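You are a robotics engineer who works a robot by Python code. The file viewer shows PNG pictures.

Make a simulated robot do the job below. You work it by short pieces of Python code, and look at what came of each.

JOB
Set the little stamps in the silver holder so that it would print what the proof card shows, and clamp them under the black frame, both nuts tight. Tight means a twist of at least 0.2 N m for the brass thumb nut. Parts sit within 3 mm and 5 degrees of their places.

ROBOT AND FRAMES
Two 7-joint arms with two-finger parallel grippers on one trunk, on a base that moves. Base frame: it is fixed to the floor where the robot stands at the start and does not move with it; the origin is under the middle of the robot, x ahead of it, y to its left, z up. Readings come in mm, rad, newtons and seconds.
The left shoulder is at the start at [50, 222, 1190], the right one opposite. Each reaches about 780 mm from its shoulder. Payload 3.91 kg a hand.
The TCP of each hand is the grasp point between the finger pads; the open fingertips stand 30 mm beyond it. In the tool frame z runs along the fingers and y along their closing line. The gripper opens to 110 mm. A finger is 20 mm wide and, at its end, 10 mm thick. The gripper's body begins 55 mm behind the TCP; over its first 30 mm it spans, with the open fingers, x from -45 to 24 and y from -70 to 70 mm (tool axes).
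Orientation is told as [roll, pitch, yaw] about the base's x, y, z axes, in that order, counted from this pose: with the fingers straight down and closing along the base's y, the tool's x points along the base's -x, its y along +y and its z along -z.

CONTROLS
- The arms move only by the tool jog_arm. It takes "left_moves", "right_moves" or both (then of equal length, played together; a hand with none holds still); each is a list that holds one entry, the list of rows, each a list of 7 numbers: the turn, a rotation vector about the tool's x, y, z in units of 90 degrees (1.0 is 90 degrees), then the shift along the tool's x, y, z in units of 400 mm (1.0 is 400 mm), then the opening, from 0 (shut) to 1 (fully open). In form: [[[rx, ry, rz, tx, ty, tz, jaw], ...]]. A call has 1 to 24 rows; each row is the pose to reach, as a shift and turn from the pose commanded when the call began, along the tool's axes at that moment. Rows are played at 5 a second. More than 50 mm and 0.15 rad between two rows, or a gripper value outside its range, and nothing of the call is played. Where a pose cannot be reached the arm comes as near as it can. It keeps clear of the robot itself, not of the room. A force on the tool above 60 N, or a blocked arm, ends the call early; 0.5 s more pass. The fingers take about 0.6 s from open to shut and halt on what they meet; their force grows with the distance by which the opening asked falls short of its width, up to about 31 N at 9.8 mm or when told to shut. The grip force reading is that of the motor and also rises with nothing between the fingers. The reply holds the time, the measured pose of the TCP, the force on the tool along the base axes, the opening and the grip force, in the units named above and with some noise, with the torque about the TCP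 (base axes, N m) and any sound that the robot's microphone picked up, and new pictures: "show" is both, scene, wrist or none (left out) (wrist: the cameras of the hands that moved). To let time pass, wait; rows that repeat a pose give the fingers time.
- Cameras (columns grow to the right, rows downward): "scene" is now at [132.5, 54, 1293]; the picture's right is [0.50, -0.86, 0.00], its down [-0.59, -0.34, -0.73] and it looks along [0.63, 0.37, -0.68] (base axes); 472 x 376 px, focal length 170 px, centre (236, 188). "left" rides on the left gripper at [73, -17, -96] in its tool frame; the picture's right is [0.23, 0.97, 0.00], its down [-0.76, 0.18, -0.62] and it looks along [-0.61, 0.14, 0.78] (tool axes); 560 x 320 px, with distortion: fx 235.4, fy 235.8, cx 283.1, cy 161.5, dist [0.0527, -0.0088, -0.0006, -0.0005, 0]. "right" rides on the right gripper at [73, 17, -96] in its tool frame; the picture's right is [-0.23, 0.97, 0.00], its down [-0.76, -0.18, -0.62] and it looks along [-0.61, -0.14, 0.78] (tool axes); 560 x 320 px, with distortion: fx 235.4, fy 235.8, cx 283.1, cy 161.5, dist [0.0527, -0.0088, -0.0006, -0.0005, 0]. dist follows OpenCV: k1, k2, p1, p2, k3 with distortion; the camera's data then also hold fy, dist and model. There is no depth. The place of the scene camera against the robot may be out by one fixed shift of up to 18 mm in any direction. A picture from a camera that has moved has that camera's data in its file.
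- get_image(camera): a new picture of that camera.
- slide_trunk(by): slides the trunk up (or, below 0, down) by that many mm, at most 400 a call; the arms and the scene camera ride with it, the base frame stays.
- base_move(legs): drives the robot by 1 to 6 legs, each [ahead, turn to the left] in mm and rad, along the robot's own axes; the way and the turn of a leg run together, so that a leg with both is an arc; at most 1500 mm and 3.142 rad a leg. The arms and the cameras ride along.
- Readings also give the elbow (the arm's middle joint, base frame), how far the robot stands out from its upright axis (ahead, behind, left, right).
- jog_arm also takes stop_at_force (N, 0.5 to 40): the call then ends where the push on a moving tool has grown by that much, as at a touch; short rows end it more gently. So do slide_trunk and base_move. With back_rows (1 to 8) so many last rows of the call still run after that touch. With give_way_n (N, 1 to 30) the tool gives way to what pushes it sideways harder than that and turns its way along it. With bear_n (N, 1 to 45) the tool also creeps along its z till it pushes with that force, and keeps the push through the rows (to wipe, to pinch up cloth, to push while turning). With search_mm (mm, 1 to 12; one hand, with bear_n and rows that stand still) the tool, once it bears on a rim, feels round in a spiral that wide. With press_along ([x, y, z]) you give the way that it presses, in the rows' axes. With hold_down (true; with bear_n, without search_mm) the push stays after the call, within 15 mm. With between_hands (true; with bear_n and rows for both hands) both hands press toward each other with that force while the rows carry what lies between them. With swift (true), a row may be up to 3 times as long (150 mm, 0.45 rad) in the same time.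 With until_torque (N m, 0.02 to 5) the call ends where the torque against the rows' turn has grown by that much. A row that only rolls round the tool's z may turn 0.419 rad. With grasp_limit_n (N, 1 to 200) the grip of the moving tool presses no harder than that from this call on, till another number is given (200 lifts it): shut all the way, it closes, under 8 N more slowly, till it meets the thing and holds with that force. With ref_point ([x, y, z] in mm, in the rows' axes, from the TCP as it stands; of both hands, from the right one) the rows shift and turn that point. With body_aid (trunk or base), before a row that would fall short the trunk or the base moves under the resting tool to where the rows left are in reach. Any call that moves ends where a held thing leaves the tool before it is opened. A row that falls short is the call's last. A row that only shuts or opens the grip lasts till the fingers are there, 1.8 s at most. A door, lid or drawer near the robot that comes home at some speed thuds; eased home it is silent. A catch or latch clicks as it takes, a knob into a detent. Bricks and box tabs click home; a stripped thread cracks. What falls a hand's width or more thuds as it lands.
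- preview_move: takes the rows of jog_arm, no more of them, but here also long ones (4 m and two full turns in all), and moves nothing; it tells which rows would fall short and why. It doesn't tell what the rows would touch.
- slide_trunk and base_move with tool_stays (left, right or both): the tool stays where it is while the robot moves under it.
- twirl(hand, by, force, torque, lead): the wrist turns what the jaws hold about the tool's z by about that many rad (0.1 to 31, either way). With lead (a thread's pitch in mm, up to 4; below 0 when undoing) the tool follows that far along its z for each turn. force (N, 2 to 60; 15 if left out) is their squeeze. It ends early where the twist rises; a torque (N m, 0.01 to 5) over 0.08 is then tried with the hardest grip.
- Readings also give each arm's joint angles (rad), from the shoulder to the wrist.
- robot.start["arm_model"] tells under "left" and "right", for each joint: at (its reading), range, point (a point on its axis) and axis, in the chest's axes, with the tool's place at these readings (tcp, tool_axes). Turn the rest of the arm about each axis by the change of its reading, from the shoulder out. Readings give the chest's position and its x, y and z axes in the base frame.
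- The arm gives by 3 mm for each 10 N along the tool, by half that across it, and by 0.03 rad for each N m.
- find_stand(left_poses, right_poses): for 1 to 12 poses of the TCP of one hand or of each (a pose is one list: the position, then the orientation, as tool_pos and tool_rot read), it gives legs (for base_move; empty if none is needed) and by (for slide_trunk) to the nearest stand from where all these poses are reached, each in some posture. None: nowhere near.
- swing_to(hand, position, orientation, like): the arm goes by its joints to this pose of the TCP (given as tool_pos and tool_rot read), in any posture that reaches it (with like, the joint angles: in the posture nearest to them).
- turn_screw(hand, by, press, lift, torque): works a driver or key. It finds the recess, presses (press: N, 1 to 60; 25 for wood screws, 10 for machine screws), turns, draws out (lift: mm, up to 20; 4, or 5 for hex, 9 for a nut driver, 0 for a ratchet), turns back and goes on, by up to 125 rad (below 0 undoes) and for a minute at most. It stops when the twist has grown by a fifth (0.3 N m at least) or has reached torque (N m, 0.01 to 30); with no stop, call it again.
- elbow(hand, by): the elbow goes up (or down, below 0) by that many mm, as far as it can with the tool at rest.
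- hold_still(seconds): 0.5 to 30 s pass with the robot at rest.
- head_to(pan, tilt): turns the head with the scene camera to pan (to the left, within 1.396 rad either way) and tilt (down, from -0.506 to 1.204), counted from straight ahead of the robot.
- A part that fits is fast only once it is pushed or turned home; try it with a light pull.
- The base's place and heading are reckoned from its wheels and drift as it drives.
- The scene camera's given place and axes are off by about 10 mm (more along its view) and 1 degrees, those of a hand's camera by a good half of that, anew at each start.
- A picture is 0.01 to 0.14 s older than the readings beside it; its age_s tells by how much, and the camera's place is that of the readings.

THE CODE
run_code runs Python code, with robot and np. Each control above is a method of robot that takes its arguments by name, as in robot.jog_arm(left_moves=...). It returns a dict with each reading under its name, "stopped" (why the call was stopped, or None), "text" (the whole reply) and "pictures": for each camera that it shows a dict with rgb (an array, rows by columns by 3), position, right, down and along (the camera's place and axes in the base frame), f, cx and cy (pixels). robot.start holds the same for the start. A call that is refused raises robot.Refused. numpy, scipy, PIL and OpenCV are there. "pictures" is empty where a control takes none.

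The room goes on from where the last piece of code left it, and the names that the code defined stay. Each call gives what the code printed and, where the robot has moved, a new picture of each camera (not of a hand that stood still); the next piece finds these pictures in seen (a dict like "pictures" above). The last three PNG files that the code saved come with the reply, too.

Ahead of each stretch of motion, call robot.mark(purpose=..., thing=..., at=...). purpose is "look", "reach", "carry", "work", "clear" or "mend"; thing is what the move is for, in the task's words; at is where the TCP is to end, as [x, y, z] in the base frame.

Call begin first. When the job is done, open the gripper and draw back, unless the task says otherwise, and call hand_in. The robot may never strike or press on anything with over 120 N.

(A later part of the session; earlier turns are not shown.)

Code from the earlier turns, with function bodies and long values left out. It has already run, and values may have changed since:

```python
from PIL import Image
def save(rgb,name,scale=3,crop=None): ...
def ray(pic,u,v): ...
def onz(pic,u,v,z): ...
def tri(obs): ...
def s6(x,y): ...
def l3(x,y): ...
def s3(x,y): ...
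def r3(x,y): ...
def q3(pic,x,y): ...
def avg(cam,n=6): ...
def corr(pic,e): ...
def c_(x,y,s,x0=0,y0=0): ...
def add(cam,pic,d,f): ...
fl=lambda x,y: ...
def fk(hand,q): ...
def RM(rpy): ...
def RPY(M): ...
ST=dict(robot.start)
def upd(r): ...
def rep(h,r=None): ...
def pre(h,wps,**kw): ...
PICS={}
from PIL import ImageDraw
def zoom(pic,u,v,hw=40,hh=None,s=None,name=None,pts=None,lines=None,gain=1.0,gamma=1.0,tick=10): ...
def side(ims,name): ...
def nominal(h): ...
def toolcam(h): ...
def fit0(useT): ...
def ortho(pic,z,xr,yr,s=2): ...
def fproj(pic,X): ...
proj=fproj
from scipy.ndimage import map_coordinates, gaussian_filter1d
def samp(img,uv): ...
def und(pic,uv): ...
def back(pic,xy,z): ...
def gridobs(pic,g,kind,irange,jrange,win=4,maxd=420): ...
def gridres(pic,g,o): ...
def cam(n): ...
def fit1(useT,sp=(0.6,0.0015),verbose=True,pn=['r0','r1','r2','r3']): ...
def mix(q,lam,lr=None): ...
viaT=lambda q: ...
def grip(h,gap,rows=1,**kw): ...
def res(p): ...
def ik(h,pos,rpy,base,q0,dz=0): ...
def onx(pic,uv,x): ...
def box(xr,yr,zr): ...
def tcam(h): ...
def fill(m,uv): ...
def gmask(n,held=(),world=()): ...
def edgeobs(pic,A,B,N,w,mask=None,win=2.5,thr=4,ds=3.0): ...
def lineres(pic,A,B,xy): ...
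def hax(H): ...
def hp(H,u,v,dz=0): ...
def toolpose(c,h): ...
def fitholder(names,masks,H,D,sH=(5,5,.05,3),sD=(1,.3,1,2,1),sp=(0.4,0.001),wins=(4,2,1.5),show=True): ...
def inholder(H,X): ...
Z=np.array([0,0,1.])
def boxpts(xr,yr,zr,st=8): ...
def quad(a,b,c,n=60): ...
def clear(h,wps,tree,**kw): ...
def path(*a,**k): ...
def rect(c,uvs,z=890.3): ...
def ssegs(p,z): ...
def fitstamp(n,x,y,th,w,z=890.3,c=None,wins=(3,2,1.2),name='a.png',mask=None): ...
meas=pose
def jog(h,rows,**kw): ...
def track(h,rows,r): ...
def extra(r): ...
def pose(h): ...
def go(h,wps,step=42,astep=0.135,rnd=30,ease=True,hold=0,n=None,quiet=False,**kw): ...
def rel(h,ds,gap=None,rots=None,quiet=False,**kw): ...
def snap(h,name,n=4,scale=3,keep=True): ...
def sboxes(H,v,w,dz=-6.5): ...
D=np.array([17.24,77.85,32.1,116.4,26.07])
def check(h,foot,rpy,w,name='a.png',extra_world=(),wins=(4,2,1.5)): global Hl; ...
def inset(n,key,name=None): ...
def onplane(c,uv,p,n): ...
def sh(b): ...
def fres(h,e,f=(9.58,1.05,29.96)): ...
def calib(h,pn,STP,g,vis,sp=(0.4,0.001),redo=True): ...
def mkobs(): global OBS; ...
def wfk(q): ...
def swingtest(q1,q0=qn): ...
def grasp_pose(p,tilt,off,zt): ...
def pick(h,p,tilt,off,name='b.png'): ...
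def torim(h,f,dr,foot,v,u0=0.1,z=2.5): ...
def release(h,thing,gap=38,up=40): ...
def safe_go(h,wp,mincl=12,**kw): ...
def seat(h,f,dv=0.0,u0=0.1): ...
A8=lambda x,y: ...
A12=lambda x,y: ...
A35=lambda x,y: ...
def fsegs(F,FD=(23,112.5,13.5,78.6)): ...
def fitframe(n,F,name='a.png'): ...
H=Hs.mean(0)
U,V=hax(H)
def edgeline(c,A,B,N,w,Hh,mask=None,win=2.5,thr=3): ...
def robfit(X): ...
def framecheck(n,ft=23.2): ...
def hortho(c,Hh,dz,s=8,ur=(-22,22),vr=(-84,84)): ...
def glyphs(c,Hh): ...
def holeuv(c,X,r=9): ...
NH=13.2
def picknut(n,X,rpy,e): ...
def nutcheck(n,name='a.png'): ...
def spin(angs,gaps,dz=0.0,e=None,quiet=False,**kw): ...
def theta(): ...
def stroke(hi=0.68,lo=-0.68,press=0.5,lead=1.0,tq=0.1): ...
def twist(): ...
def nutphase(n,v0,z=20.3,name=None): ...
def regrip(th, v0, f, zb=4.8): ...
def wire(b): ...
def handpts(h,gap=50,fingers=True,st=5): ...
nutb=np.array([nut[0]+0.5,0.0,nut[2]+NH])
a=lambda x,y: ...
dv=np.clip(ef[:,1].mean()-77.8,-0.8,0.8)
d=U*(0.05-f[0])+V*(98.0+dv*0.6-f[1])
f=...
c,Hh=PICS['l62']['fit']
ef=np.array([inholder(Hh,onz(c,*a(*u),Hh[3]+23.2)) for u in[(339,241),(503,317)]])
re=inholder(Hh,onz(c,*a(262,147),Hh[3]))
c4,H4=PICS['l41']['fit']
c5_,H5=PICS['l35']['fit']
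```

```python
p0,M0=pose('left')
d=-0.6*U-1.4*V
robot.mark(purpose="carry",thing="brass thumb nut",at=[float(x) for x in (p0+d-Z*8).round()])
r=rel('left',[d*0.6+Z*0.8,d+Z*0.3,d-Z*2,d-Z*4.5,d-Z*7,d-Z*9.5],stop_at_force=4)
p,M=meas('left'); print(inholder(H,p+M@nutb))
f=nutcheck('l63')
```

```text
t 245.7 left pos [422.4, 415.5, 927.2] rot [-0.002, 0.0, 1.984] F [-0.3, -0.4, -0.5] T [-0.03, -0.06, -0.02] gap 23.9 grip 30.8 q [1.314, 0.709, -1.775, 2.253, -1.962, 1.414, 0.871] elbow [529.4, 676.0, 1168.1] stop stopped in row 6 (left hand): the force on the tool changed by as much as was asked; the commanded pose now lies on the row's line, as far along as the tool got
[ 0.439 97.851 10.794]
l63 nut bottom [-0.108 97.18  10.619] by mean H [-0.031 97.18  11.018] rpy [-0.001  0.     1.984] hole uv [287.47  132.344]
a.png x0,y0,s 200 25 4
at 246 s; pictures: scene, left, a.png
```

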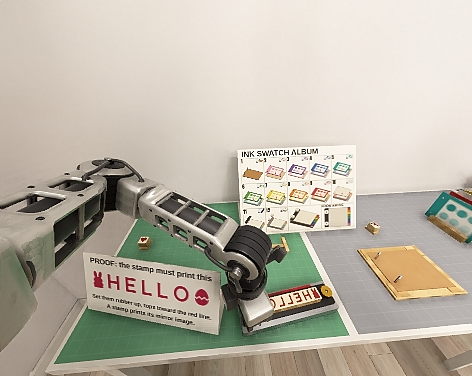

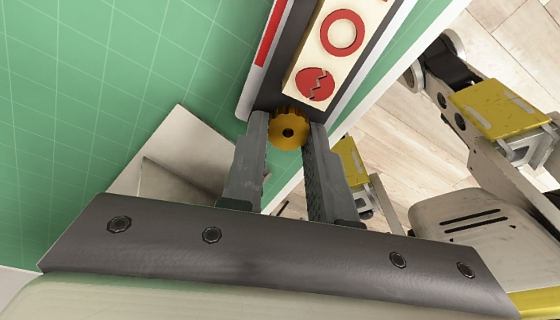

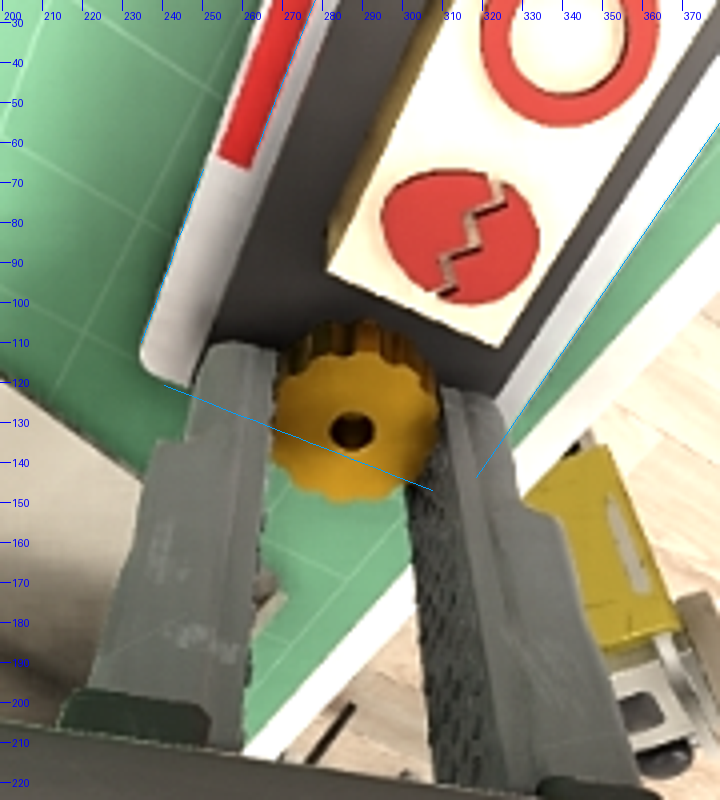

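```python
p0,M0=pose('left')
robot.mark(purpose="work",thing="brass thumb nut",at=[float(x) for x in (p0-Z*4).round()])
A=np.linspace(0,theta()+0.64,8)[1:]
r=spin(A,0,dz=0.6+A/6.28,until_torque=0.12,grasp_limit_n=14)
if r['stopped'] is None:
    r=stroke(hi=0.2,lo=-0.65,press=0.5)
```

```text
t 247.5 th -0.649 nut [-0.6 97.2 10.2] F [-2.2, -0.5, 0.8] T [-0.02, -0.01, 0.02] gap 24.0 grip 16.9 | None
t 251.7 th -0.655 nut [ 0.1 96.5 10. ] F [-1.7, 0.4, 0.4] T [-0.02, -0.03, 0.03] gap 24.8 grip 11.9 | None
at 252 s; pictures: scene, left
```

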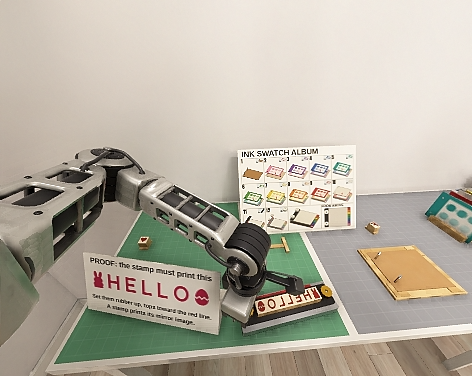

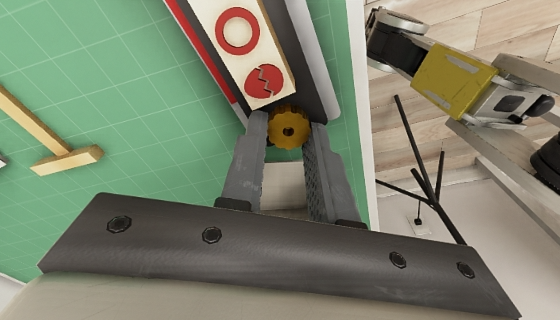

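```python
p,M=pose('left'); print('cmd',inholder(H,p+M@nutb),theta())
p,M=meas('left'); print('meas',inholder(H,p+M@nutb))
f=nutcheck('l64')
```

```text
cmd [-0.331 97.29  10.026] -0.6533637984242715
meas [ 0.131 96.518  9.999]
l64 nut bottom [ 0.428 99.11  10.496] by mean H [ 0.587 98.433 10.359] rpy [0.002 0.    1.123] hole uv [287.986 131.444]
a.png x0,y0,s 200 25 4
at 252 s; pictures: a.png
```

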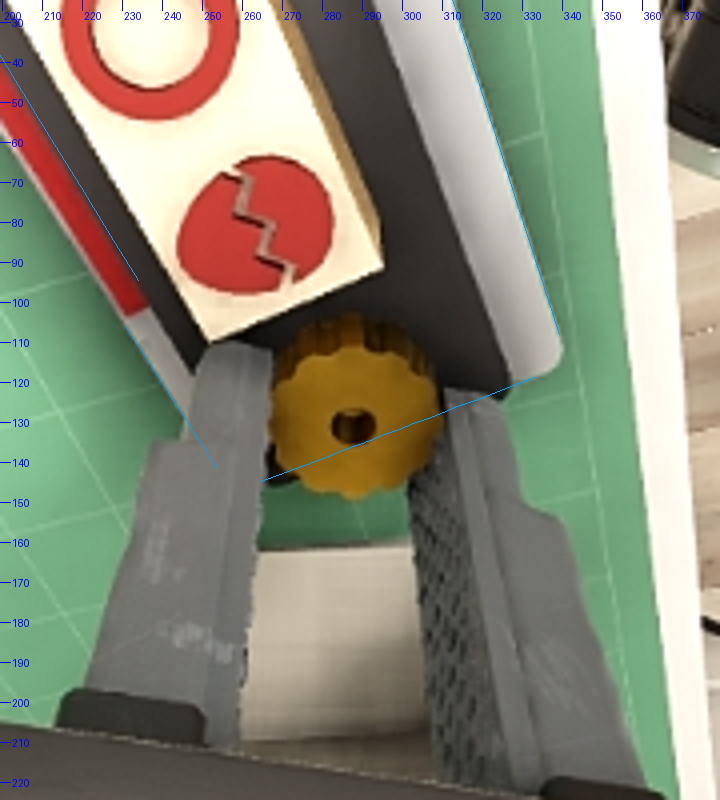

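```python
for i in range(8):
    r=stroke(hi=0.2,lo=-0.65,press=0.5 if i<5 else 0.2)
    if r['stopped'] or np.hypot(*ST['left_contact_force'][:2])>7: break
f=nutcheck('l65')
```

```text
t 255.0 th -0.653 nut [-0.9 96.5 10.9] F [-2.0, -1.5, 0.1] T [0.0, -0.03, 0.0] gap 24.2 grip 15.2 | None
t 258.6 th -0.65 nut [-1.3 97.2 10.9] F [-0.8, 0.7, 1.8] T [0.0, 0.05, 0.01] gap 24.5 grip 12.0 | None
t 262.3 th -0.651 nut [-0.5 98.4  9.5] F [-0.8, 0.0, 1.8] T [0.0, 0.02, 0.04] gap 24.6 grip 11.9 | None
t 265.9 th -0.653 nut [ 0.3 97.9 10.8] F [1.8, 1.1, 5.0] T [-0.01, 0.02, 0.07] gap 24.0 grip 14.8 | None
t 269.9 th -0.652 nut [-0.6 97.  10.4] F [1.2, -0.5, -0.1] T [0.02, 0.01, 0.04] gap 24.6 grip 11.7 | None
t 273.5 th -0.652 nut [ 0.1 97.3 10.5] F [0.4, -1.2, -0.1] T [0.0, -0.03, 0.05] gap 24.6 grip 12.3 | None
t 277.3 th -0.646 nut [-0.7 97.4 10.5] F [0.3, 0.0, 2.4] T [0.03, -0.02, 0.04] gap 24.0 grip 11.7 | None
t 282.3 th -0.642 nut [-1.  96.9 10.4] F [0.9, 0.6, 0.5] T [-0.03, -0.02, 0.03] gap 24.7 grip 12.5 | None
l65 nut bottom [ 0.153 98.721  9.623] by mean H [-0.013 97.662 10.257] rpy [-0.003  0.002  1.135] hole uv [288.035 132.214]
a.png x0,y0,s 200 25 4
at 282 s; pictures: scene, a.png
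```

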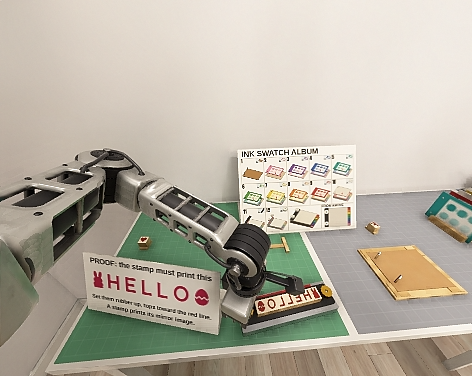

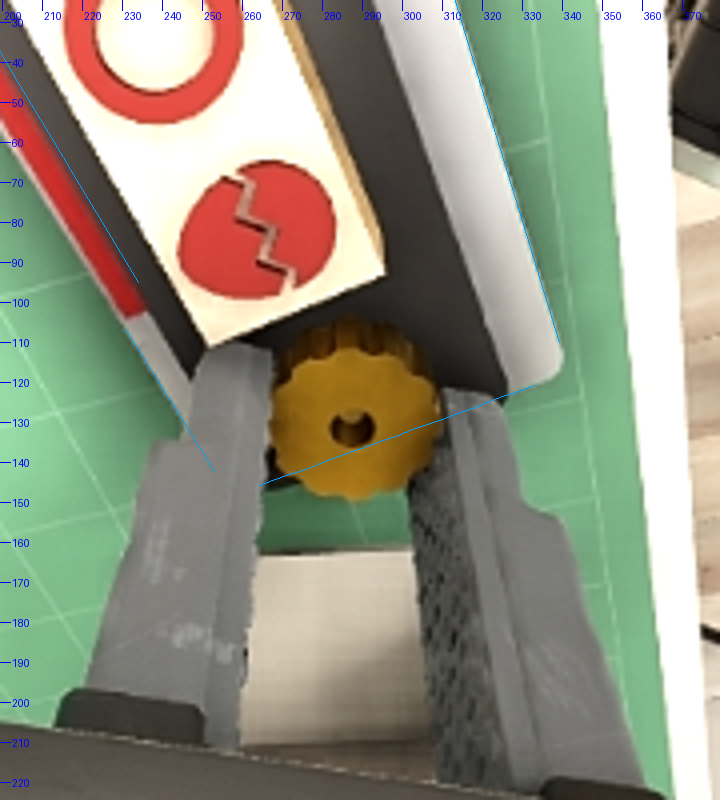

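```python
p,M=pose('left'); print('cmd',inholder(H,p+M@nutb),theta(),NH)
for i in range(10):
    r=stroke(hi=0.2,lo=-0.64,press=0.2,lead=1.3)
    if r['stopped'] or np.hypot(*ST['left_contact_force'][:2])>7: break
p,M=pose('left'); print('cmd',inholder(H,p+M@nutb),theta())
f=nutcheck('l66')
```

```text
cmd [-0.484 97.338 10.046] -0.6464838220965874 13.2
t 287.4 th -0.645 nut [ 0.  97.9  9. ] F [1.2, 0.6, 3.7] T [0.05, 0.02, 0.06] gap 24.3 grip 12.2 | None
t 291.4 th -0.207 nut [-0.1 97.5  9.3] F [-0.1, 0.0, -0.4] T [0.01, 0.0, -0.04] gap 24.8 grip 11.4 | stopped in row 3 (left hand): the torque grew by the amount asked; the commanded pose is now the measured one
cmd [-0.112 97.528  9.289] -0.20688103082511833
l66 nut bottom [-0.067 98.061  8.771] by mean H [-0.052 98.061  9.064] rpy [ 0.001 -0.001  1.572] hole uv [287.691 133.174]
a.png x0,y0,s 200 25 4
at 291 s; pictures: scene, left, a.png
```

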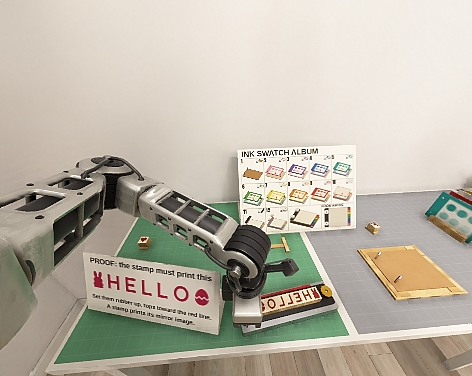

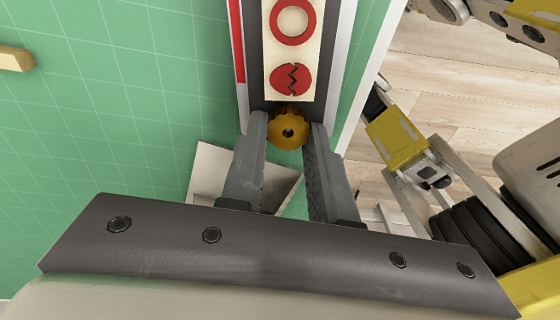

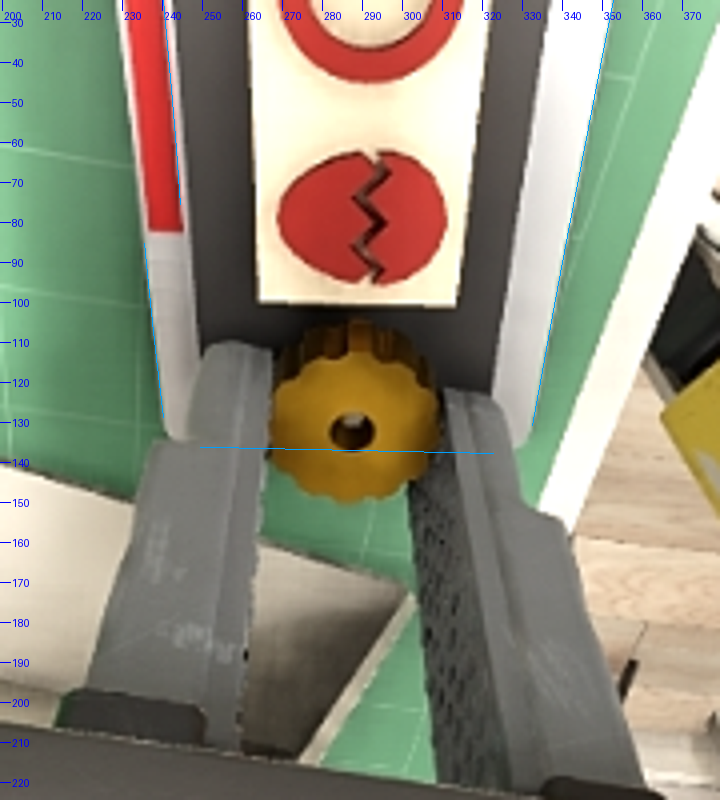

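```python
A=np.linspace(0,theta()+0.64,5)[1:]
r=spin(A,0,dz=0.1+A/6.28,until_torque=0.12)
for i in range(8):
    if r['stopped'] or np.hypot(*ST['left_contact_force'][:2])>7: break
    r=stroke(hi=0.2,lo=-0.64,press=0.1,lead=1.0,tq=0.12)
p,M=pose('left'); print('cmd',inholder(H,p+M@nutb),theta())
f=nutcheck('l67')
```

```text
t 293.3 th -0.638 nut [-0.7 96.3  8.7] F [1.0, -1.5, 0.5] T [-0.01, -0.02, 0.06] gap 24.2 grip 15.3 | None
t 297.8 th -0.583 nut [-0.8 97.5  9.1] F [0.9, 0.9, 1.1] T [0.01, 0.01, -0.07] gap 23.9 grip 14.1 | stopped in row 5 (left hand): the torque grew by the amount asked; the commanded pose is now the measured one
cmd [-0.815 97.55   9.094] -0.582881030825118
l67 nut bottom [-0.059 97.732  8.405] by mean H [-0.552 97.735  8.434] rpy [ 0.004 -0.     1.195] hole uv [287.981 133.367]
a.png x0,y0,s 200 25 4
at 298 s; pictures: scene, left, a.png
```

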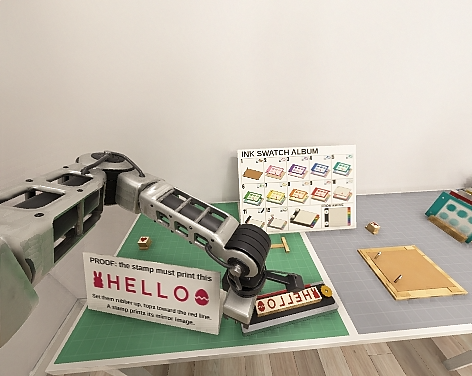

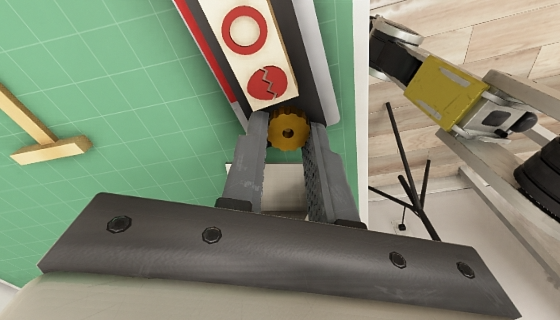

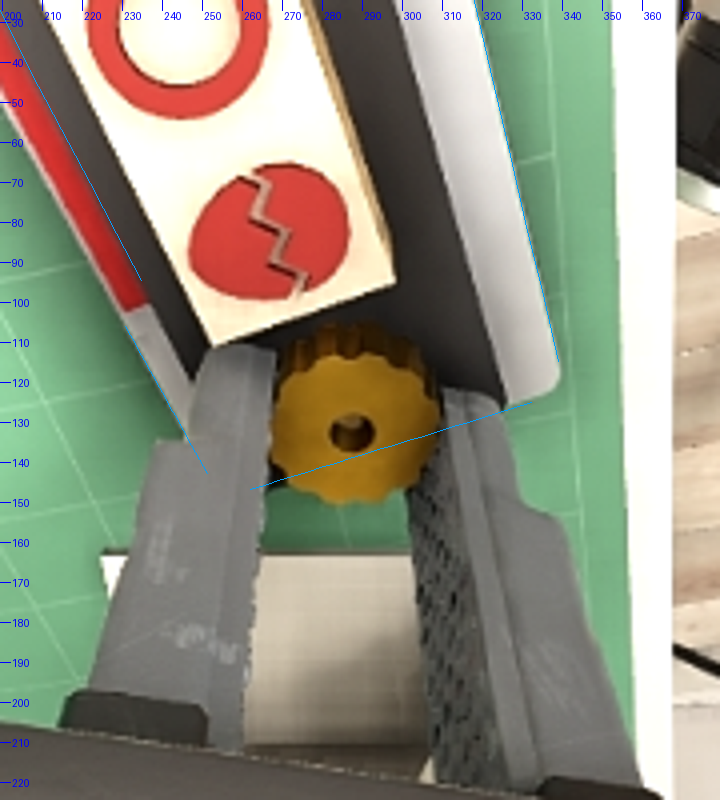

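```python
names=[n for n in PICS if 'fit' in PICS[n]]
print(names)
ims=[]
sel=names[-20:]
for n in sel:
    c,Hh=PICS[n]['fit']; tp,tM=toolpose(c,'left'); q=inholder(Hh,tp)
    v0=98.2*np.sign(q[1])
    uv=proj(c,np.array([hp(Hh,0,v0,21.5)]))[0]
    print(n,q.round(1),uv.round(1))
    x,y=int(round(uv[0])),int(round(uv[1]))
    im=Image.fromarray(c['rgb']).crop((x-28,y-30,x+28,y+26)).resize((280,280),Image.LANCZOS)
    ImageDraw.Draw(im).text((3,3),n,fill=(0,0,255)); ims.append(im)
W=Image.new('RGB',(280*5,280*4))
for i,im in enumerate(ims): W.paste(im,(280*(i%5),280*(i//5)))
W.save('a.png')
```

```text
['r21', 'r22', 'r24', 'r25', 'r26', 'l28', 'l29', 'l30', 'l32', 'l33', 'l35', 'l36', 'l37', 'l39', 'l40', 'l41', 'l50', 'l51', 'l52', 'l53', 'l54', 'l55', 'l56', 'l57', 'l58', 'l59', 'l61', 'l62', 'l63', 'l64', 'l65', 'l66', 'l67']
l39 [  0.3 -80.9  46.6] [292.9 109.6]
l40 [  1.5 -70.2  46.8] [300.   92.3]
l41 [  0.4 -70.   35.2] [299.3 100.9]
l50 [   4.  -102.8   58.4] [283.3 132.3]
l51 [   2.3 -101.3   45.6] [283.9 140.3]
l52 [  -2.2 -101.    44.6] [284.6 140.8]
l53 [  -2.  -101.    44.5] [284.7 140.8]
l54 [  -2.3 -101.4   42. ] [284.6 143.9]
l55 [  -2.2 -101.6   41.5] [284.9 144.4]
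l56 [   0.8 -102.2   41.2] [283.8 144.5]
l57 [  -1.6 -102.8   41.4] [283.8 145.4]
l58 [  -1.9 -102.    41.2] [284.3 144.7]
l59 [ -0.2 -98.4  40.3] [285.3 140.1]
l61 [ -1.7 101.9  56.7] [285.6 120.3]
l62 [ -0.3 104.1  51.4] [289.2 122.6]
l63 [ -1.2 102.2  43.9] [286.8 130.9]
l64 [  3.6 103.2  43.8] [287.8 128.3]
l65 [  3.2 103.   42.9] [287.5 129.7]
l66 [  1.  103.1  42. ] [287.6 131.5]
l67 [  2.9 102.   41.7] [288.  132.3]
at 298 s; pictures: a.png
```

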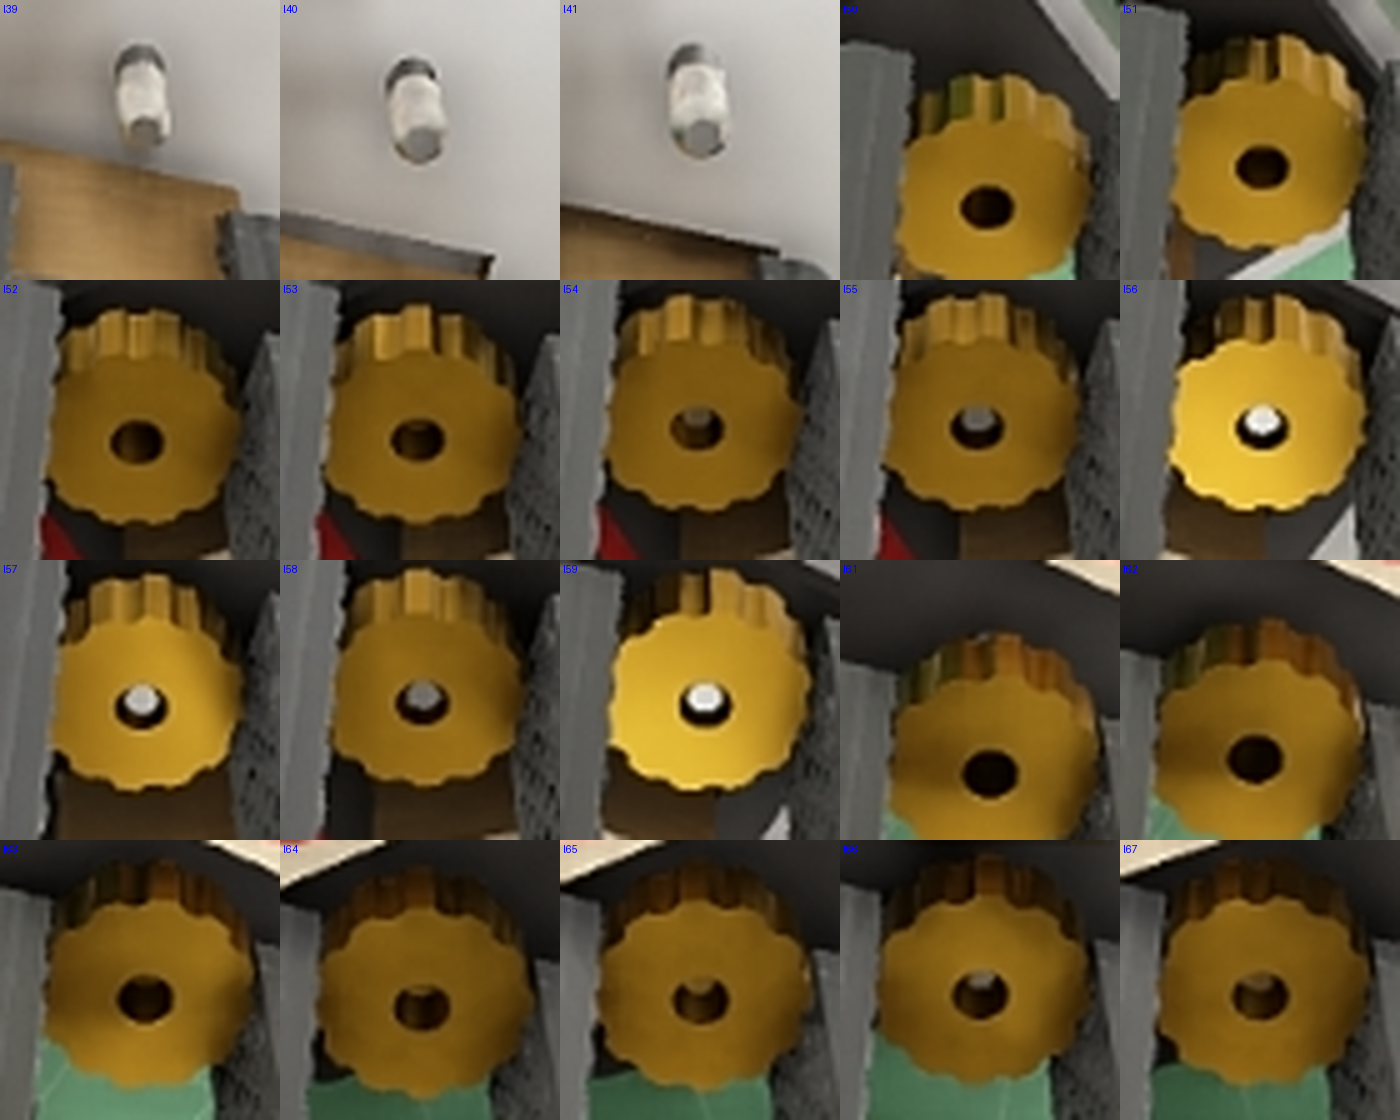

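```python
def stroke(hi=0.2,lo=-0.62,press=0.0,lead=1.0,tq=0.17,**kw):
    b=hi-theta(); k=int(np.ceil(b/0.36))
    A=np.r_[0,-np.linspace(0,b,k+1)[1:],-b]
    spin(A,[31]*(k+1)+[0],dz=np.r_[0,-np.linspace(0,press,k+1)[1:],-press],quiet=True,**kw)
    print('  start T',ST['left_torque'][2],'F',ST['left_contact_force'],end=' ')
    A=np.linspace(0,hi-lo,6)[1:]
    return spin(A,0,dz=press+lead*A/6.283,until_torque=tq)
for i in range(9):
    r=stroke(**({'grasp_limit_n':22} if i==0 else {}))
    if r['stopped'] or np.hypot(*ST['left_contact_force'][:2])>8 or twist()>0.12: break
p,M=pose('left'); print('cmd',inholder(H,p+M@nutb),theta(),twist())
f=nutcheck('l68')
```

```text
start T 0.02 F [-0.5, 0.0, 0.4] t 302.0 th -0.614 nut [ 0.  97.4  8.5] F [0.7, -0.7, 1.1] T [0.0, -0.02, 0.13] gap 24.4 grip 19.9 | None
cmd [-0.165 97.424  8.519] -0.6170419066844253 0.12526571767031788
l68 nut bottom [ 0.07  97.509  8.041] by mean H [ 0.222 97.509  8.46 ] rpy [ 0.002 -0.001  1.165] hole uv [288.028 132.662]
a.png x0,y0,s 200 25 4
at 302 s; pictures: scene, a.png
```

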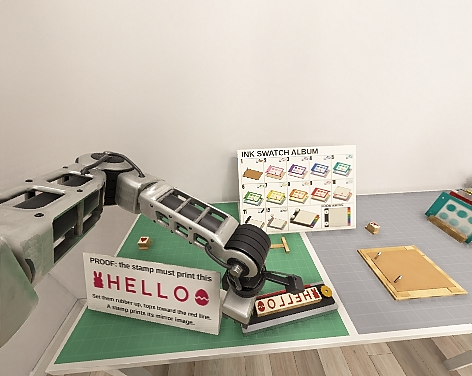

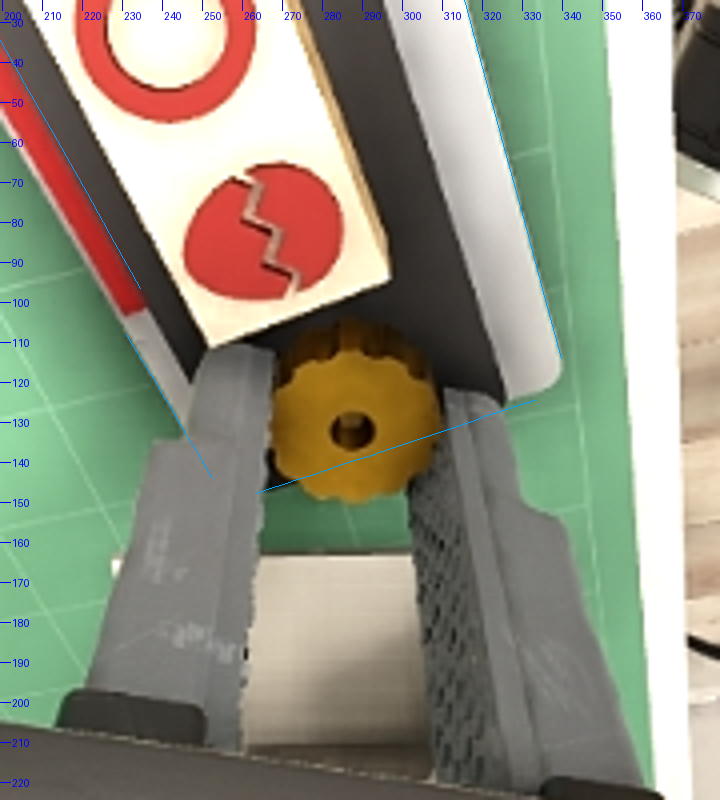

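```python
ims=[]
for n in ['l61','l63','l64','l66','l68']:
    c,Hh=PICS[n]['fit']
    print(n,'cam',inholder(Hh,c['position']).round(1),(Hh-H).round(3))
    im=hortho(c,Hh,7.3,s=5,ur=(-38,38),vr=(20,118))
    im=(255*(np.clip(im,0,255)/255.)**0.6).astype(np.uint8)
    ims.append(Image.fromarray(im)); print(im.shape)
w,h=ims[0].size
W=Image.new('RGB',(w*3,h*2))
for i,im in enumerate(ims): W.paste(im,(w*(i%3),h*(i//3)))
W.save('a.png')
print(D)
```

```text
l61 cam [ 33.4  29.9 155.5] [ 0.345  0.07  -0.001  0.379]
(380, 490, 3)
l63 cam [ 33.6  30.3 142.8] [0.193 0.04  0.001 0.399]
(380, 490, 3)
l64 cam [-27.8  29.6 142.6] [ 0.263 -0.636 -0.    -0.137]
(380, 490, 3)
l66 cam [  4.5  23.1 140.8] [-0.135 -0.028 -0.002  0.292]
(380, 490, 3)
l68 cam [-25.5  26.9 140.1] [0.196 0.041 0.    0.418]
(380, 490, 3)
[ 17.24  77.85  32.1  116.4   26.07]
at 302 s; pictures: a.png
```

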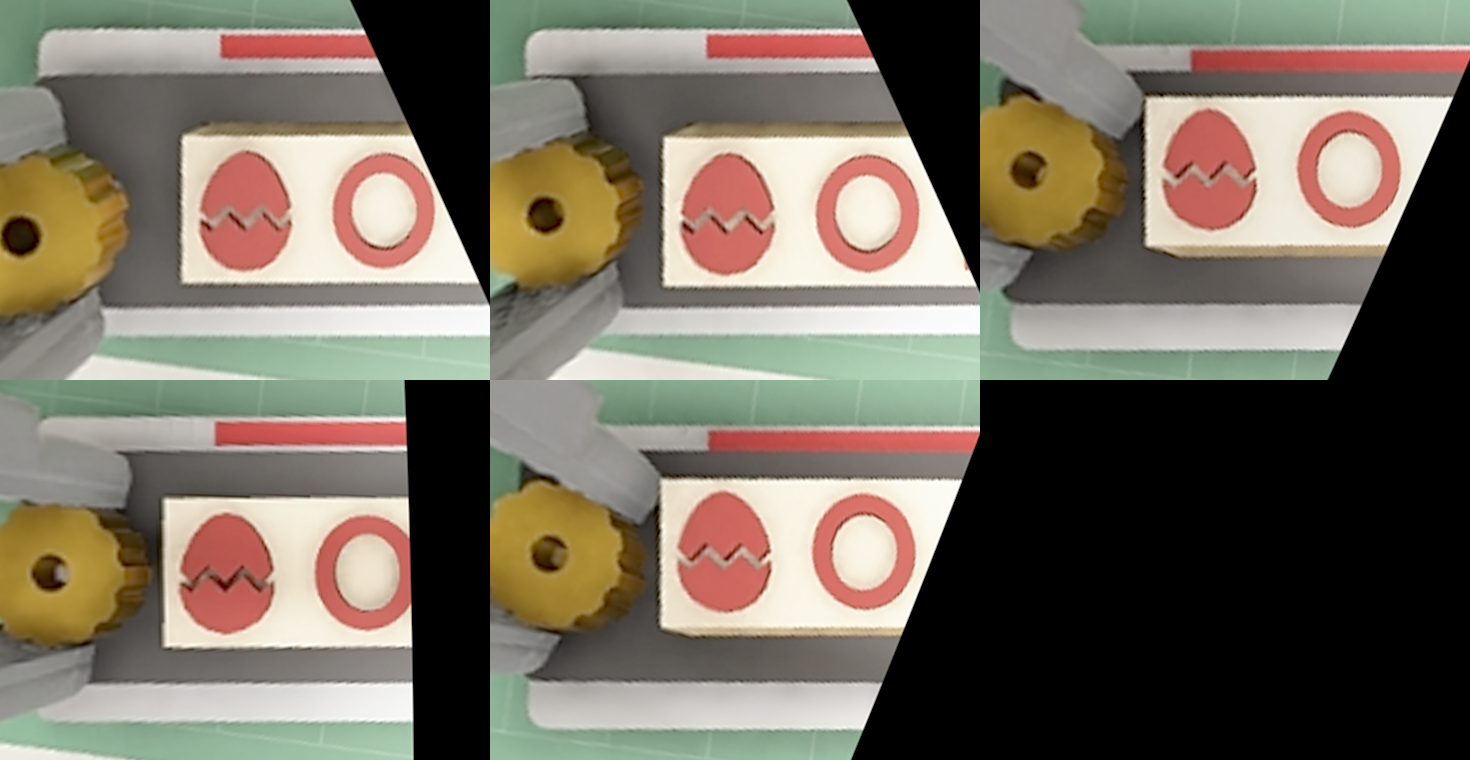

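```python
import matplotlib
def prof(n,v0,v1,z=7.3):
    c,Hh=PICS[n]['fit']; im=hortho(c,Hh,z,s=10,ur=(-38,38),vr=(v0,v1)).astype(float); us=np.arange(38,-38,-0.1)
    return us[:im.shape[0]],im.mean(1),inholder(Hh,c['position'])
from scipy.signal import find_peaks
for n,vv in [('l50',(-68,-58)),('l52',(-75,-65)),('l55',(-75,-65)),('l58',(-75,-65)),('l61',(52,57)),('l63',(52,57)),('l64',(52,57)),('l65',(52,57)),('l66',(52,57)),('l67',(52,57)),('l68',(52,57))]:
    us,p,cp=prof(n,*vv); g=np.linalg.norm(gaussian_filter1d(p,2,axis=0,order=1),axis=1); pk,_=find_peaks(g,height=2.5)
    print(n,cp.round(1),us[pk].round(1))
```

```text
Traceback (most recent call last):
  File "code105", line 1, in <module>
    import matplotlib
ModuleNotFoundError: No module named 'matplotlib'
at 302 s; pictures: none, as the robot has not moved
```

```python
def prof(n,v0,v1,z=7.3):
    c,Hh=PICS[n]['fit']; im=hortho(c,Hh,z,s=10,ur=(-38,38),vr=(v0,v1)).astype(float); us=np.arange(38,-38,-0.1)
    return us[:im.shape[0]],im.mean(1),inholder(Hh,c['position'])
from scipy.signal import find_peaks
for n,vv in [('l61',(52,57)),('l63',(52,57)),('l64',(52,57)),('l65',(52,57)),('l66',(52,57)),('l67',(52,57)),('l68',(52,57))]:
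    us,p,cp=prof(n,*vv); g=np.linalg.norm(gaussian_filter1d(p,2,axis=0,order=1),axis=1); pk,_=find_peaks(g,height=2.5)
    print(n,cp.round(1),us[pk].round(1))
print([n for n in PICS])
```

```text
l61 [ 33.4  29.9 155.5] [ 33.1  32.2  31.2  27.3  26.4  25.5  23.7  13.8  12.9  11.   10.  -17.4
 -18.4 -19.5 -22.2 -23.2 -24.3 -29.1 -30.2 -31.2]
l63 [ 33.6  30.3 142.8] [ 33.2  32.2  31.2  27.2  26.4  25.6  23.7  13.8  12.8  10.6 -18.1 -19.1
 -20.1 -22.3 -23.3 -24.3 -28.7 -37.5]
l64 [-27.8  29.6 142.6] [ 29.   28.   23.8  19.7  18.7  17.7  11.3  -0.6  -2.3  -3.  -11.  -13.1
 -22.8 -31.8]
l65 [-27.7  29.5 141.9] [ 29.1  28.1  24.1  19.7  18.8  17.7  11.6  -0.8  -1.7  -2.5 -11.  -11.9
 -12.9 -22.6 -31.9 -32.8]
l66 [  4.5  23.1 140.8] [ 31.6  30.7  29.7  25.9  24.9  23.9  15.5  14.4  13.6   7.    4.8  -5.3
  -6.4  -8.1 -14.4 -15.3 -16.2 -22.5 -30.2 -31.2 -34.4 -35.3]
l67 [-23.2  26.2 140.4] [ 29.2  28.3  23.9  19.2  18.2  17.2  10.    8.6  -1.8  -3.2 -11.5 -12.2
 -13.  -13.8 -22.5 -31.6 -32.5]
l68 [-25.5  26.9 140.1] [ 28.9  27.9  23.8  19.2  18.2  17.2   8.7  -1.3 -11.4 -12.2 -13.  -22.4
 -31.8]
['r0', 'l0', 'r1', 'r2', 'r3', 'r4', 's4', 's5', 'r5', 's6', 'l1', 'r6', 'r7', 'r8', 'r9', 's7', 'r10', 'r11', 'r12', 'r21', 'r22', 'r23', 'r24', 'r25', 'r26', 's8', 'r27', 's9', 's10', 'l2', 'l3', 'l4', 'l5', 'l27', 'l6', 'l28', 'l29', 'l30', 'l7', 'l31', 'l8', 'l32', 'l33', 'l9', 'l34', 'l10', 'l35', 'l36', 'l37', 'l11', 'l38', 'l12', 'l39', 'l40', 'l41', 'l13', 'l14', 'l15', 'l16', 'l17', 'l18', 'l19', 's11', 'l20', 'l21', 'l22', 'l42', 'l43', 'l50', 'l51', 'l52', 'l53', 'l54', 'l55', 'l56', 's12', 's13', 's14', 'l57', 'l58', 's15', 'l59', 'l60', 'l44', 'l45', 'l61', 's16', 'l62', 'l63', 'l64', 'l65', 'l66', 'l67', 'l68']
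at 302 s; pictures: none, as the robot has not moved
```

```python
def stroke2(hi=0.2,lo=-0.6,tq=0.28,n=10,**kw):
    b=hi-theta(); k=max(1,int(np.ceil(b/0.36)))
    A=np.r_[0,-np.linspace(0,b,k+1)[1:],-b]
    spin(A,[31]*(k+1)+[0],quiet=True,**kw)
    print('  start T',ST['left_torque'][2],'F',ST['left_contact_force'],'gap',ST['left_finger_gap'],end=' ')
    A=np.linspace(0,hi-lo,n+1)[1:]
    return spin(A,0,dz=A/6.283,until_torque=tq)
for i in range(3):
    r=stroke2(**({'grasp_limit_n':200} if i==0 else {}))
    if r['stopped'] or np.hypot(*ST['left_contact_force'][:2])>8 or twist()>0.22: break
p,M=pose('left'); print('cmd',inholder(H,p+M@nutb),theta(),twist())
f=nutcheck('l69')
```

```text
start T 0.05 F [-0.7, -1.4, 0.2] gap 23.7 t 306.4 th -0.601 nut [-1.2 97.2  8.9] F [2.1, -0.3, 1.1] T [0.04, -0.01, 0.05] gap 23.7 grip 31.8 | None
  start T 0.07 F [0.1, -2.9, -0.4] gap 24.2 t 310.4 th -0.597 nut [-0.7 96.7  9. ] F [1.5, -0.5, -0.3] T [0.01, 0.04, 0.08] gap 24.2 grip 31.0 | None
  start T 0.04 F [0.7, -0.6, -0.4] gap 23.8 t 314.8 th -0.6 nut [-0.2 97.1  8.4] F [1.6, 0.0, -0.1] T [-0.01, 0.0, 0.04] gap 23.8 grip 31.0 | None
cmd [-0.222 97.09   8.315] -0.6004042641521838 0.03228086689341879
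l69 nut bottom [ 0.147 98.111  7.821] by mean H [-0.217 98.114  7.964] rpy [0.002 0.002 1.178] hole uv [288.263 132.873]
a.png x0,y0,s 200 25 4
at 315 s; pictures: scene, a.png
```

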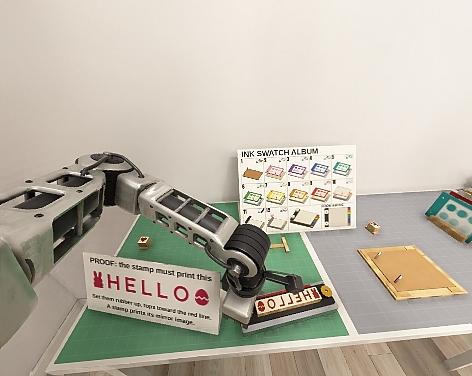

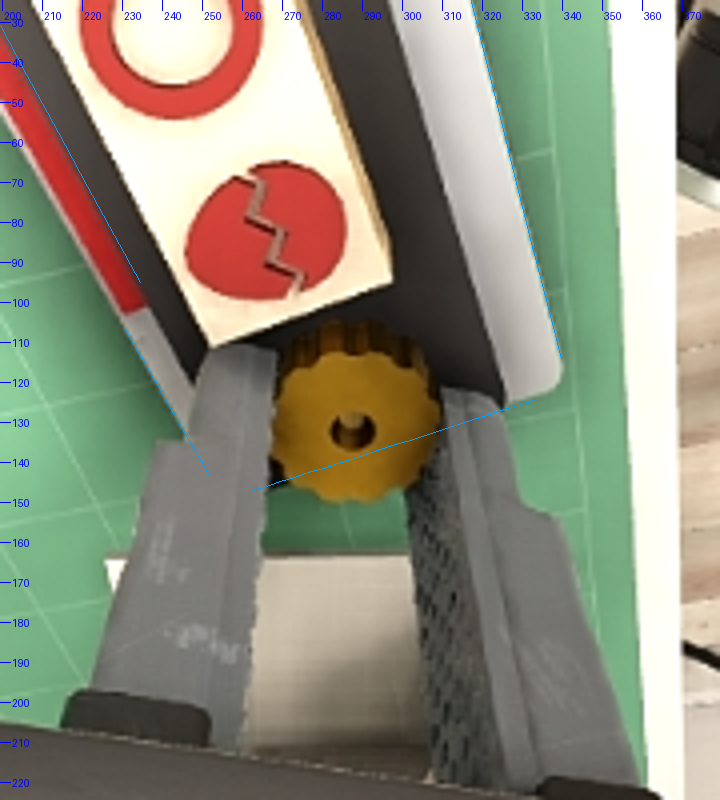

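```python
for i in range(10):
    r=stroke2(n=7,tq=0.25)
    if r['stopped'] or np.hypot(*ST['left_contact_force'][:2])>8 or twist()>0.2: break
p,M=pose('left'); print('cmd',inholder(H,p+M@nutb),theta(),twist())
f=nutcheck('l70')
```

```text
start T 0.03 F [1.4, 0.7, 1.0] gap 24.3 t 318.6 th -0.6 nut [-0.4 97.9  7.6] F [0.3, 1.6, 0.8] T [-0.03, 0.02, 0.11] gap 24.3 grip 31.5 | None
  start T 0.04 F [-0.5, -0.3, 0.2] gap 23.9 t 322.3 th -0.603 nut [-1.  96.5  8.3] F [-0.1, 0.4, 3.2] T [0.02, -0.03, 0.06] gap 23.9 grip 31.0 | None
  start T -0.01 F [0.0, 0.0, 0.0] gap 24.0 t 325.9 th -0.597 nut [-0.3 96.8  7.7] F [-0.7, -1.4, 0.3] T [-0.03, 0.04, 0.06] gap 24.0 grip 31.1 | None
  start T 0.03 F [-0.7, -0.4, 1.2] gap 23.6 t 329.4 th -0.6 nut [-1.  96.8  7.3] F [-2.5, 0.0, 0.3] T [0.01, -0.01, 0.07] gap 23.6 grip 31.4 | None
  start T 0.07 F [-0.1, -0.6, 0.5] gap 24.2 t 333.1 th -0.596 nut [-1.1 97.   7.3] F [0.8, -0.1, 0.9] T [-0.06, -0.02, 0.06] gap 24.2 grip 31.2 | None
  start T 0.06 F [0.4, 0.4, 1.1] gap 23.7 t 336.8 th -0.601 nut [-0.3 97.3  7.1] F [1.3, 2.7, 0.8] T [0.02, 0.0, 0.11] gap 23.9 grip 31.3 | None
  start T 0.04 F [0.2, 3.2, 0.0] gap 24.0 t 340.6 th -0.597 nut [-0.7 97.7  7.4] F [0.5, 0.3, -0.6] T [-0.03, 0.02, 0.11] gap 24.0 grip 31.2 | None
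  start T 0.08 F [-1.1, -0.7, 0.4] gap 23.9 t 344.1 th -0.6 nut [-1.5 97.6  7.9] F [0.1, -0.1, 0.3] T [-0.03, -0.01, 0.15] gap 23.9 grip 31.0 | None
  start T 0.04 F [0.3, 2.4, -0.1] gap 23.9 t 348.5 th -0.592 nut [-0.5 97.7  6.4] F [0.2, -0.8, -0.6] T [0.03, 0.02, 0.19] gap 23.9 grip 31.3 | None
  start T 0.04 F [-0.3, -0.8, 0.7] gap 23.7 t 353.1 th -0.601 nut [-0.5 97.2  8.5] F [1.2, -1.1, 0.2] T [0.02, -0.02, 0.17] gap 23.7 grip 31.2 | None
cmd [-0.462 97.039  7.72 ] -0.6015232538148598 0.16204813026165432
l70 nut bottom [ 0.129 97.985  7.535] by mean H [ 0.121 97.985  7.874] rpy [-0.001  0.002  1.178] hole uv [288.032 131.968]
a.png x0,y0,s 200 25 4
at 353 s; pictures: scene, a.png
```

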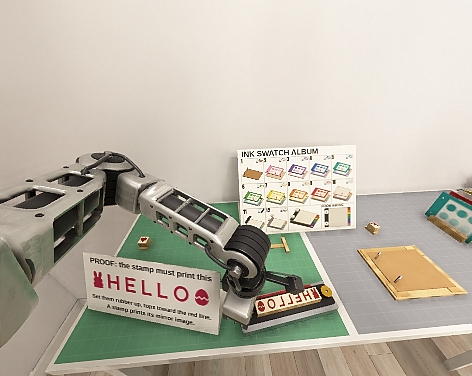

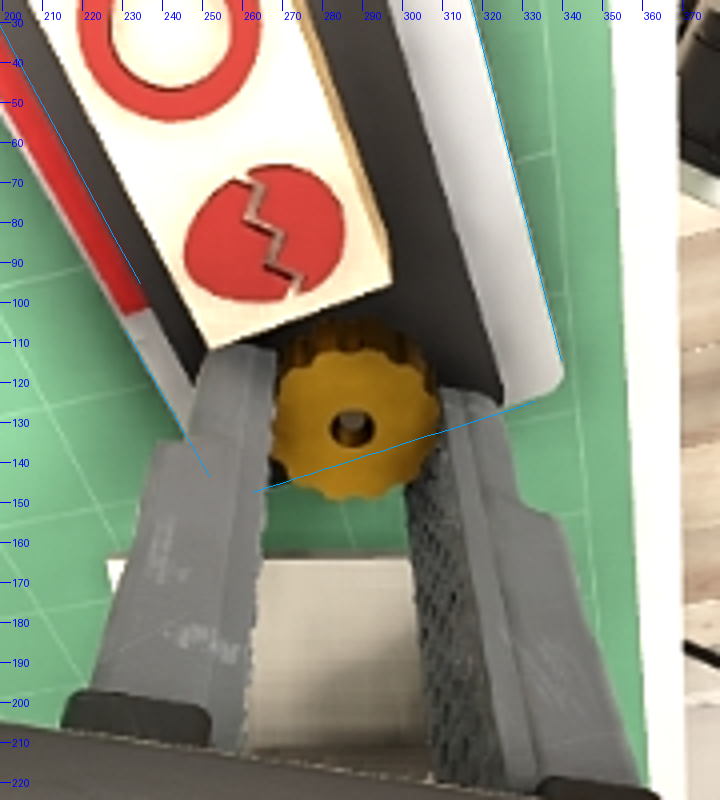

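```python
for i in range(4):
    r=stroke2(n=12,tq=0.28)
    if r['stopped'] or np.hypot(*ST['left_contact_force'][:2])>8 or twist()>0.28: break
p,M=pose('left'); print('cmd',inholder(H,p+M@nutb),theta(),twist())
f=nutcheck('l71')
```

```text
start T 0.06 F [-0.4, 0.2, 0.2] gap 24.1 t 358.9 th -0.595 nut [ 0.4 97.3  7.2] F [1.0, 1.3, 0.4] T [0.03, -0.01, 0.26] gap 23.6 grip 30.6 | None
  start T 0.09 F [0.0, 0.0, 0.1] gap 24.3 t 364.1 th -0.6 nut [-0.3 96.2  8.2] F [-1.9, -0.2, 0.4] T [0.02, -0.01, 0.23] gap 23.6 grip 31.2 | None
  start T 0.16 F [0.2, 0.3, 0.1] gap 24.0 t 369.6 th -0.598 nut [-0.5 97.7  6.5] F [0.8, -0.5, 0.2] T [0.01, -0.03, 0.31] gap 23.8 grip 30.7 | None
cmd [-0.419 97.103  7.055] -0.5988836624726837 0.3051947830485151
l71 nut bottom [-0.021 97.128  7.016] by mean H [-0.429 97.136  7.132] rpy [ 0.003 -0.     1.181] hole uv [287.843 132.552]
a.png x0,y0,s 200 25 4
at 370 s; pictures: scene, a.png
```

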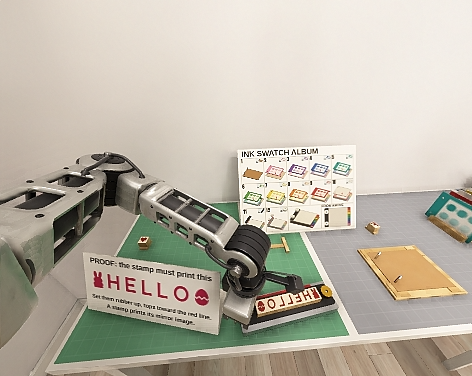

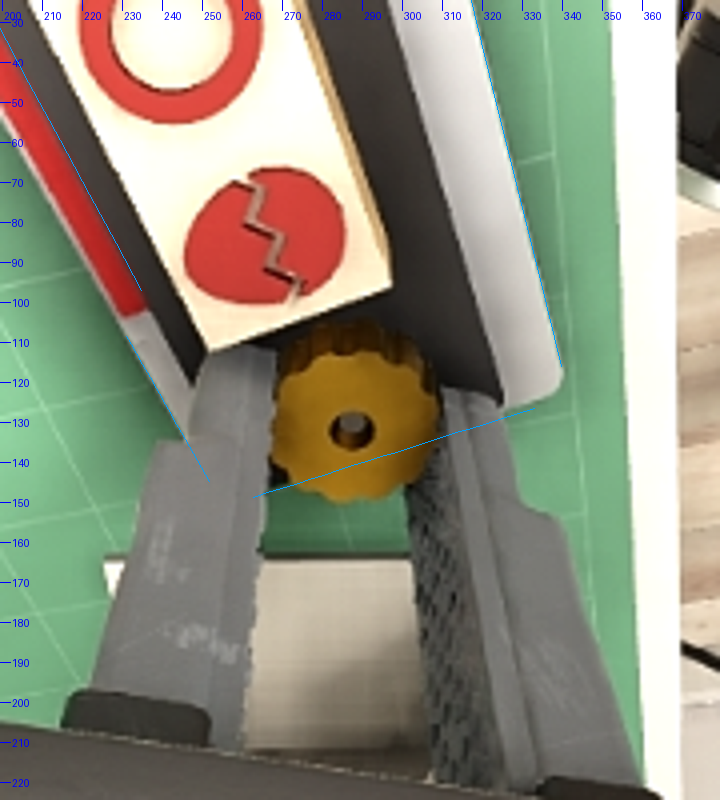

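```python
print(r['text'])
ims=[]
for n in ['l55','l56','l57','l58','l59','l65','l68','l69','l70','l71']:
    c,Hh=PICS[n]['fit']; tp,tM=toolpose(c,'left'); q=inholder(Hh,tp)
    v0=98.2*np.sign(q[1])
    uv=proj(c,np.array([hp(Hh,0,v0,21.)]))[0]
    x,y=int(round(uv[0])),int(round(uv[1]))
    a=(255*(c['rgb']/255.)**0.7).astype(np.uint8)
    im=Image.fromarray(a).crop((x-10,y-10,x+10,y+10)).resize((280,280),Image.BICUBIC)
    ImageDraw.Draw(im).text((3,3),n,fill=(0,0,255)); ims.append(im)
W=Image.new('RGB',(280*5,280*2))
for i,im in enumerate(ims): W.paste(im,(280*(i%5),280*(i//5)))
W.save('a.png')
def edge(us,p,u0,w=1.6,ch=None):
    s=np.abs(us-u0)<w; y=p[s].mean(1) if ch is None else p[s]@np.array(ch); x=us[s]; m=(y[:3].mean()+y[-3:].mean())/2
    i=np.where((y[:-1]-m)*(y[1:]-m)<=0)[0][0]; return x[i]+(x[i+1]-x[i])*(m-y[i])/(y[i+1]-y[i])
for n in ['l64','l65','l67','l68','l69','l70','l71']:
    us,p,cp=prof(n,52,72)
    top=edge(us,p,-11.4,1.0); bot=edge(us,p,-13.2,1.0,ch=[1,0,-1]); far=edge(us,p,18.4); fe=edge(us,p,23.9,ch=[1,0,0]); re=edge(us,p,28.1,0.7,ch=[0,1,0])
    print(n,cp.round(1),'stamp top',round(top,2),round(far,2),'side bottom',round(bot,2),'exposed mm',round((cp[2]-7.3)*(1-(bot-cp[0])/(top-cp[0])),1),'frame far edge',round(fe,2),'red outer',round(re,2),'h',round((cp[2]-7.3)*(fe-23.4)/(fe-cp[0]),2))
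```

```text
t: 369.6
left_tool_pos: [425.7, 415.2, 922.9]
left_tool_rot: [0.003, -0.001, 1.18]
left_contact_force: [0.8, -0.5, 0.2]
left_torque: [0.01, -0.03, 0.31]
left_finger_gap: 23.8
left_grip_force: 30.7
left_joint angles: [1.365, 0.707, -1.834, 2.238, -1.946, 1.365, 0.065]
left_elbow: [532.8, 675.2, 1179.9]
right_tool_pos: [146.3, -28.4, 1130.7]
right_tool_rot: [-0.002, 0.003, -2.809]
right_contact_force: [-0.3, 0.4, -0.3]
right_torque: [-0.01, 0.01, 0.01]
right_finger_gap: 59.7
right_grip_force: 0.0
right_joint angles: [2.009, 1.864, -1.56, 2.332, -1.353, 1.963, -0.255]
right_elbow: [-120.4, -32.8, 1203.2]
left joints allow a turn about the tool's z of: [3.142, -3.316]
trunk travel left (down, up): [-476.0, 7.0]
robot x, y, heading: [108.3, 432.3, -0.439]
stands out: [353.0, 293.0, 466.0, 572.0]
chest position: [106.7, 430.2, 1234.3]
chest axes: [[0.9066, -0.4219, 0.0], [0.4219, 0.9066, 0.0], [0.0, 0.0, 1.0]]
head pan, tilt: [0.449, 0.6]
l64 [-27.8  29.6 142.6] stamp top -11.02 18.66 side bottom -13.16 exposed mm 17.2 frame far edge 23.88 red outer 28.06 h 1.26
l65 [-27.7  29.5 141.9] stamp top -11.04 18.69 side bottom -13.01 exposed mm 15.9 frame far edge 24.17 red outer 28.13 h 1.99
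l67 [-23.2  26.2 140.4] stamp top -11.55 18.18 side bottom -13.11 exposed mm 17.9 frame far edge 23.99 red outer 28.24 h 1.68
l68 [-25.5  26.9 140.1] stamp top -11.39 18.21 side bottom -13.07 exposed mm 15.9 frame far edge 23.91 red outer 27.95 h 1.37
l69 [-24.2  27.3 140. ] stamp top -11.42 18.29 side bottom -13.04 exposed mm 16.9 frame far edge 24.02 red outer 28.19 h 1.7
l70 [-24.6  27.5 139.8] stamp top -11.17 18.56 side bottom -12.99 exposed mm 18.0 frame far edge 23.85 red outer 28.2 h 1.23
l71 [-24.1  26.  139.1] stamp top -11.25 18.48 side bottom -12.99 exposed mm 17.9 frame far edge 23.78 red outer 28.19 h 1.05
at 370 s; pictures: a.png
```

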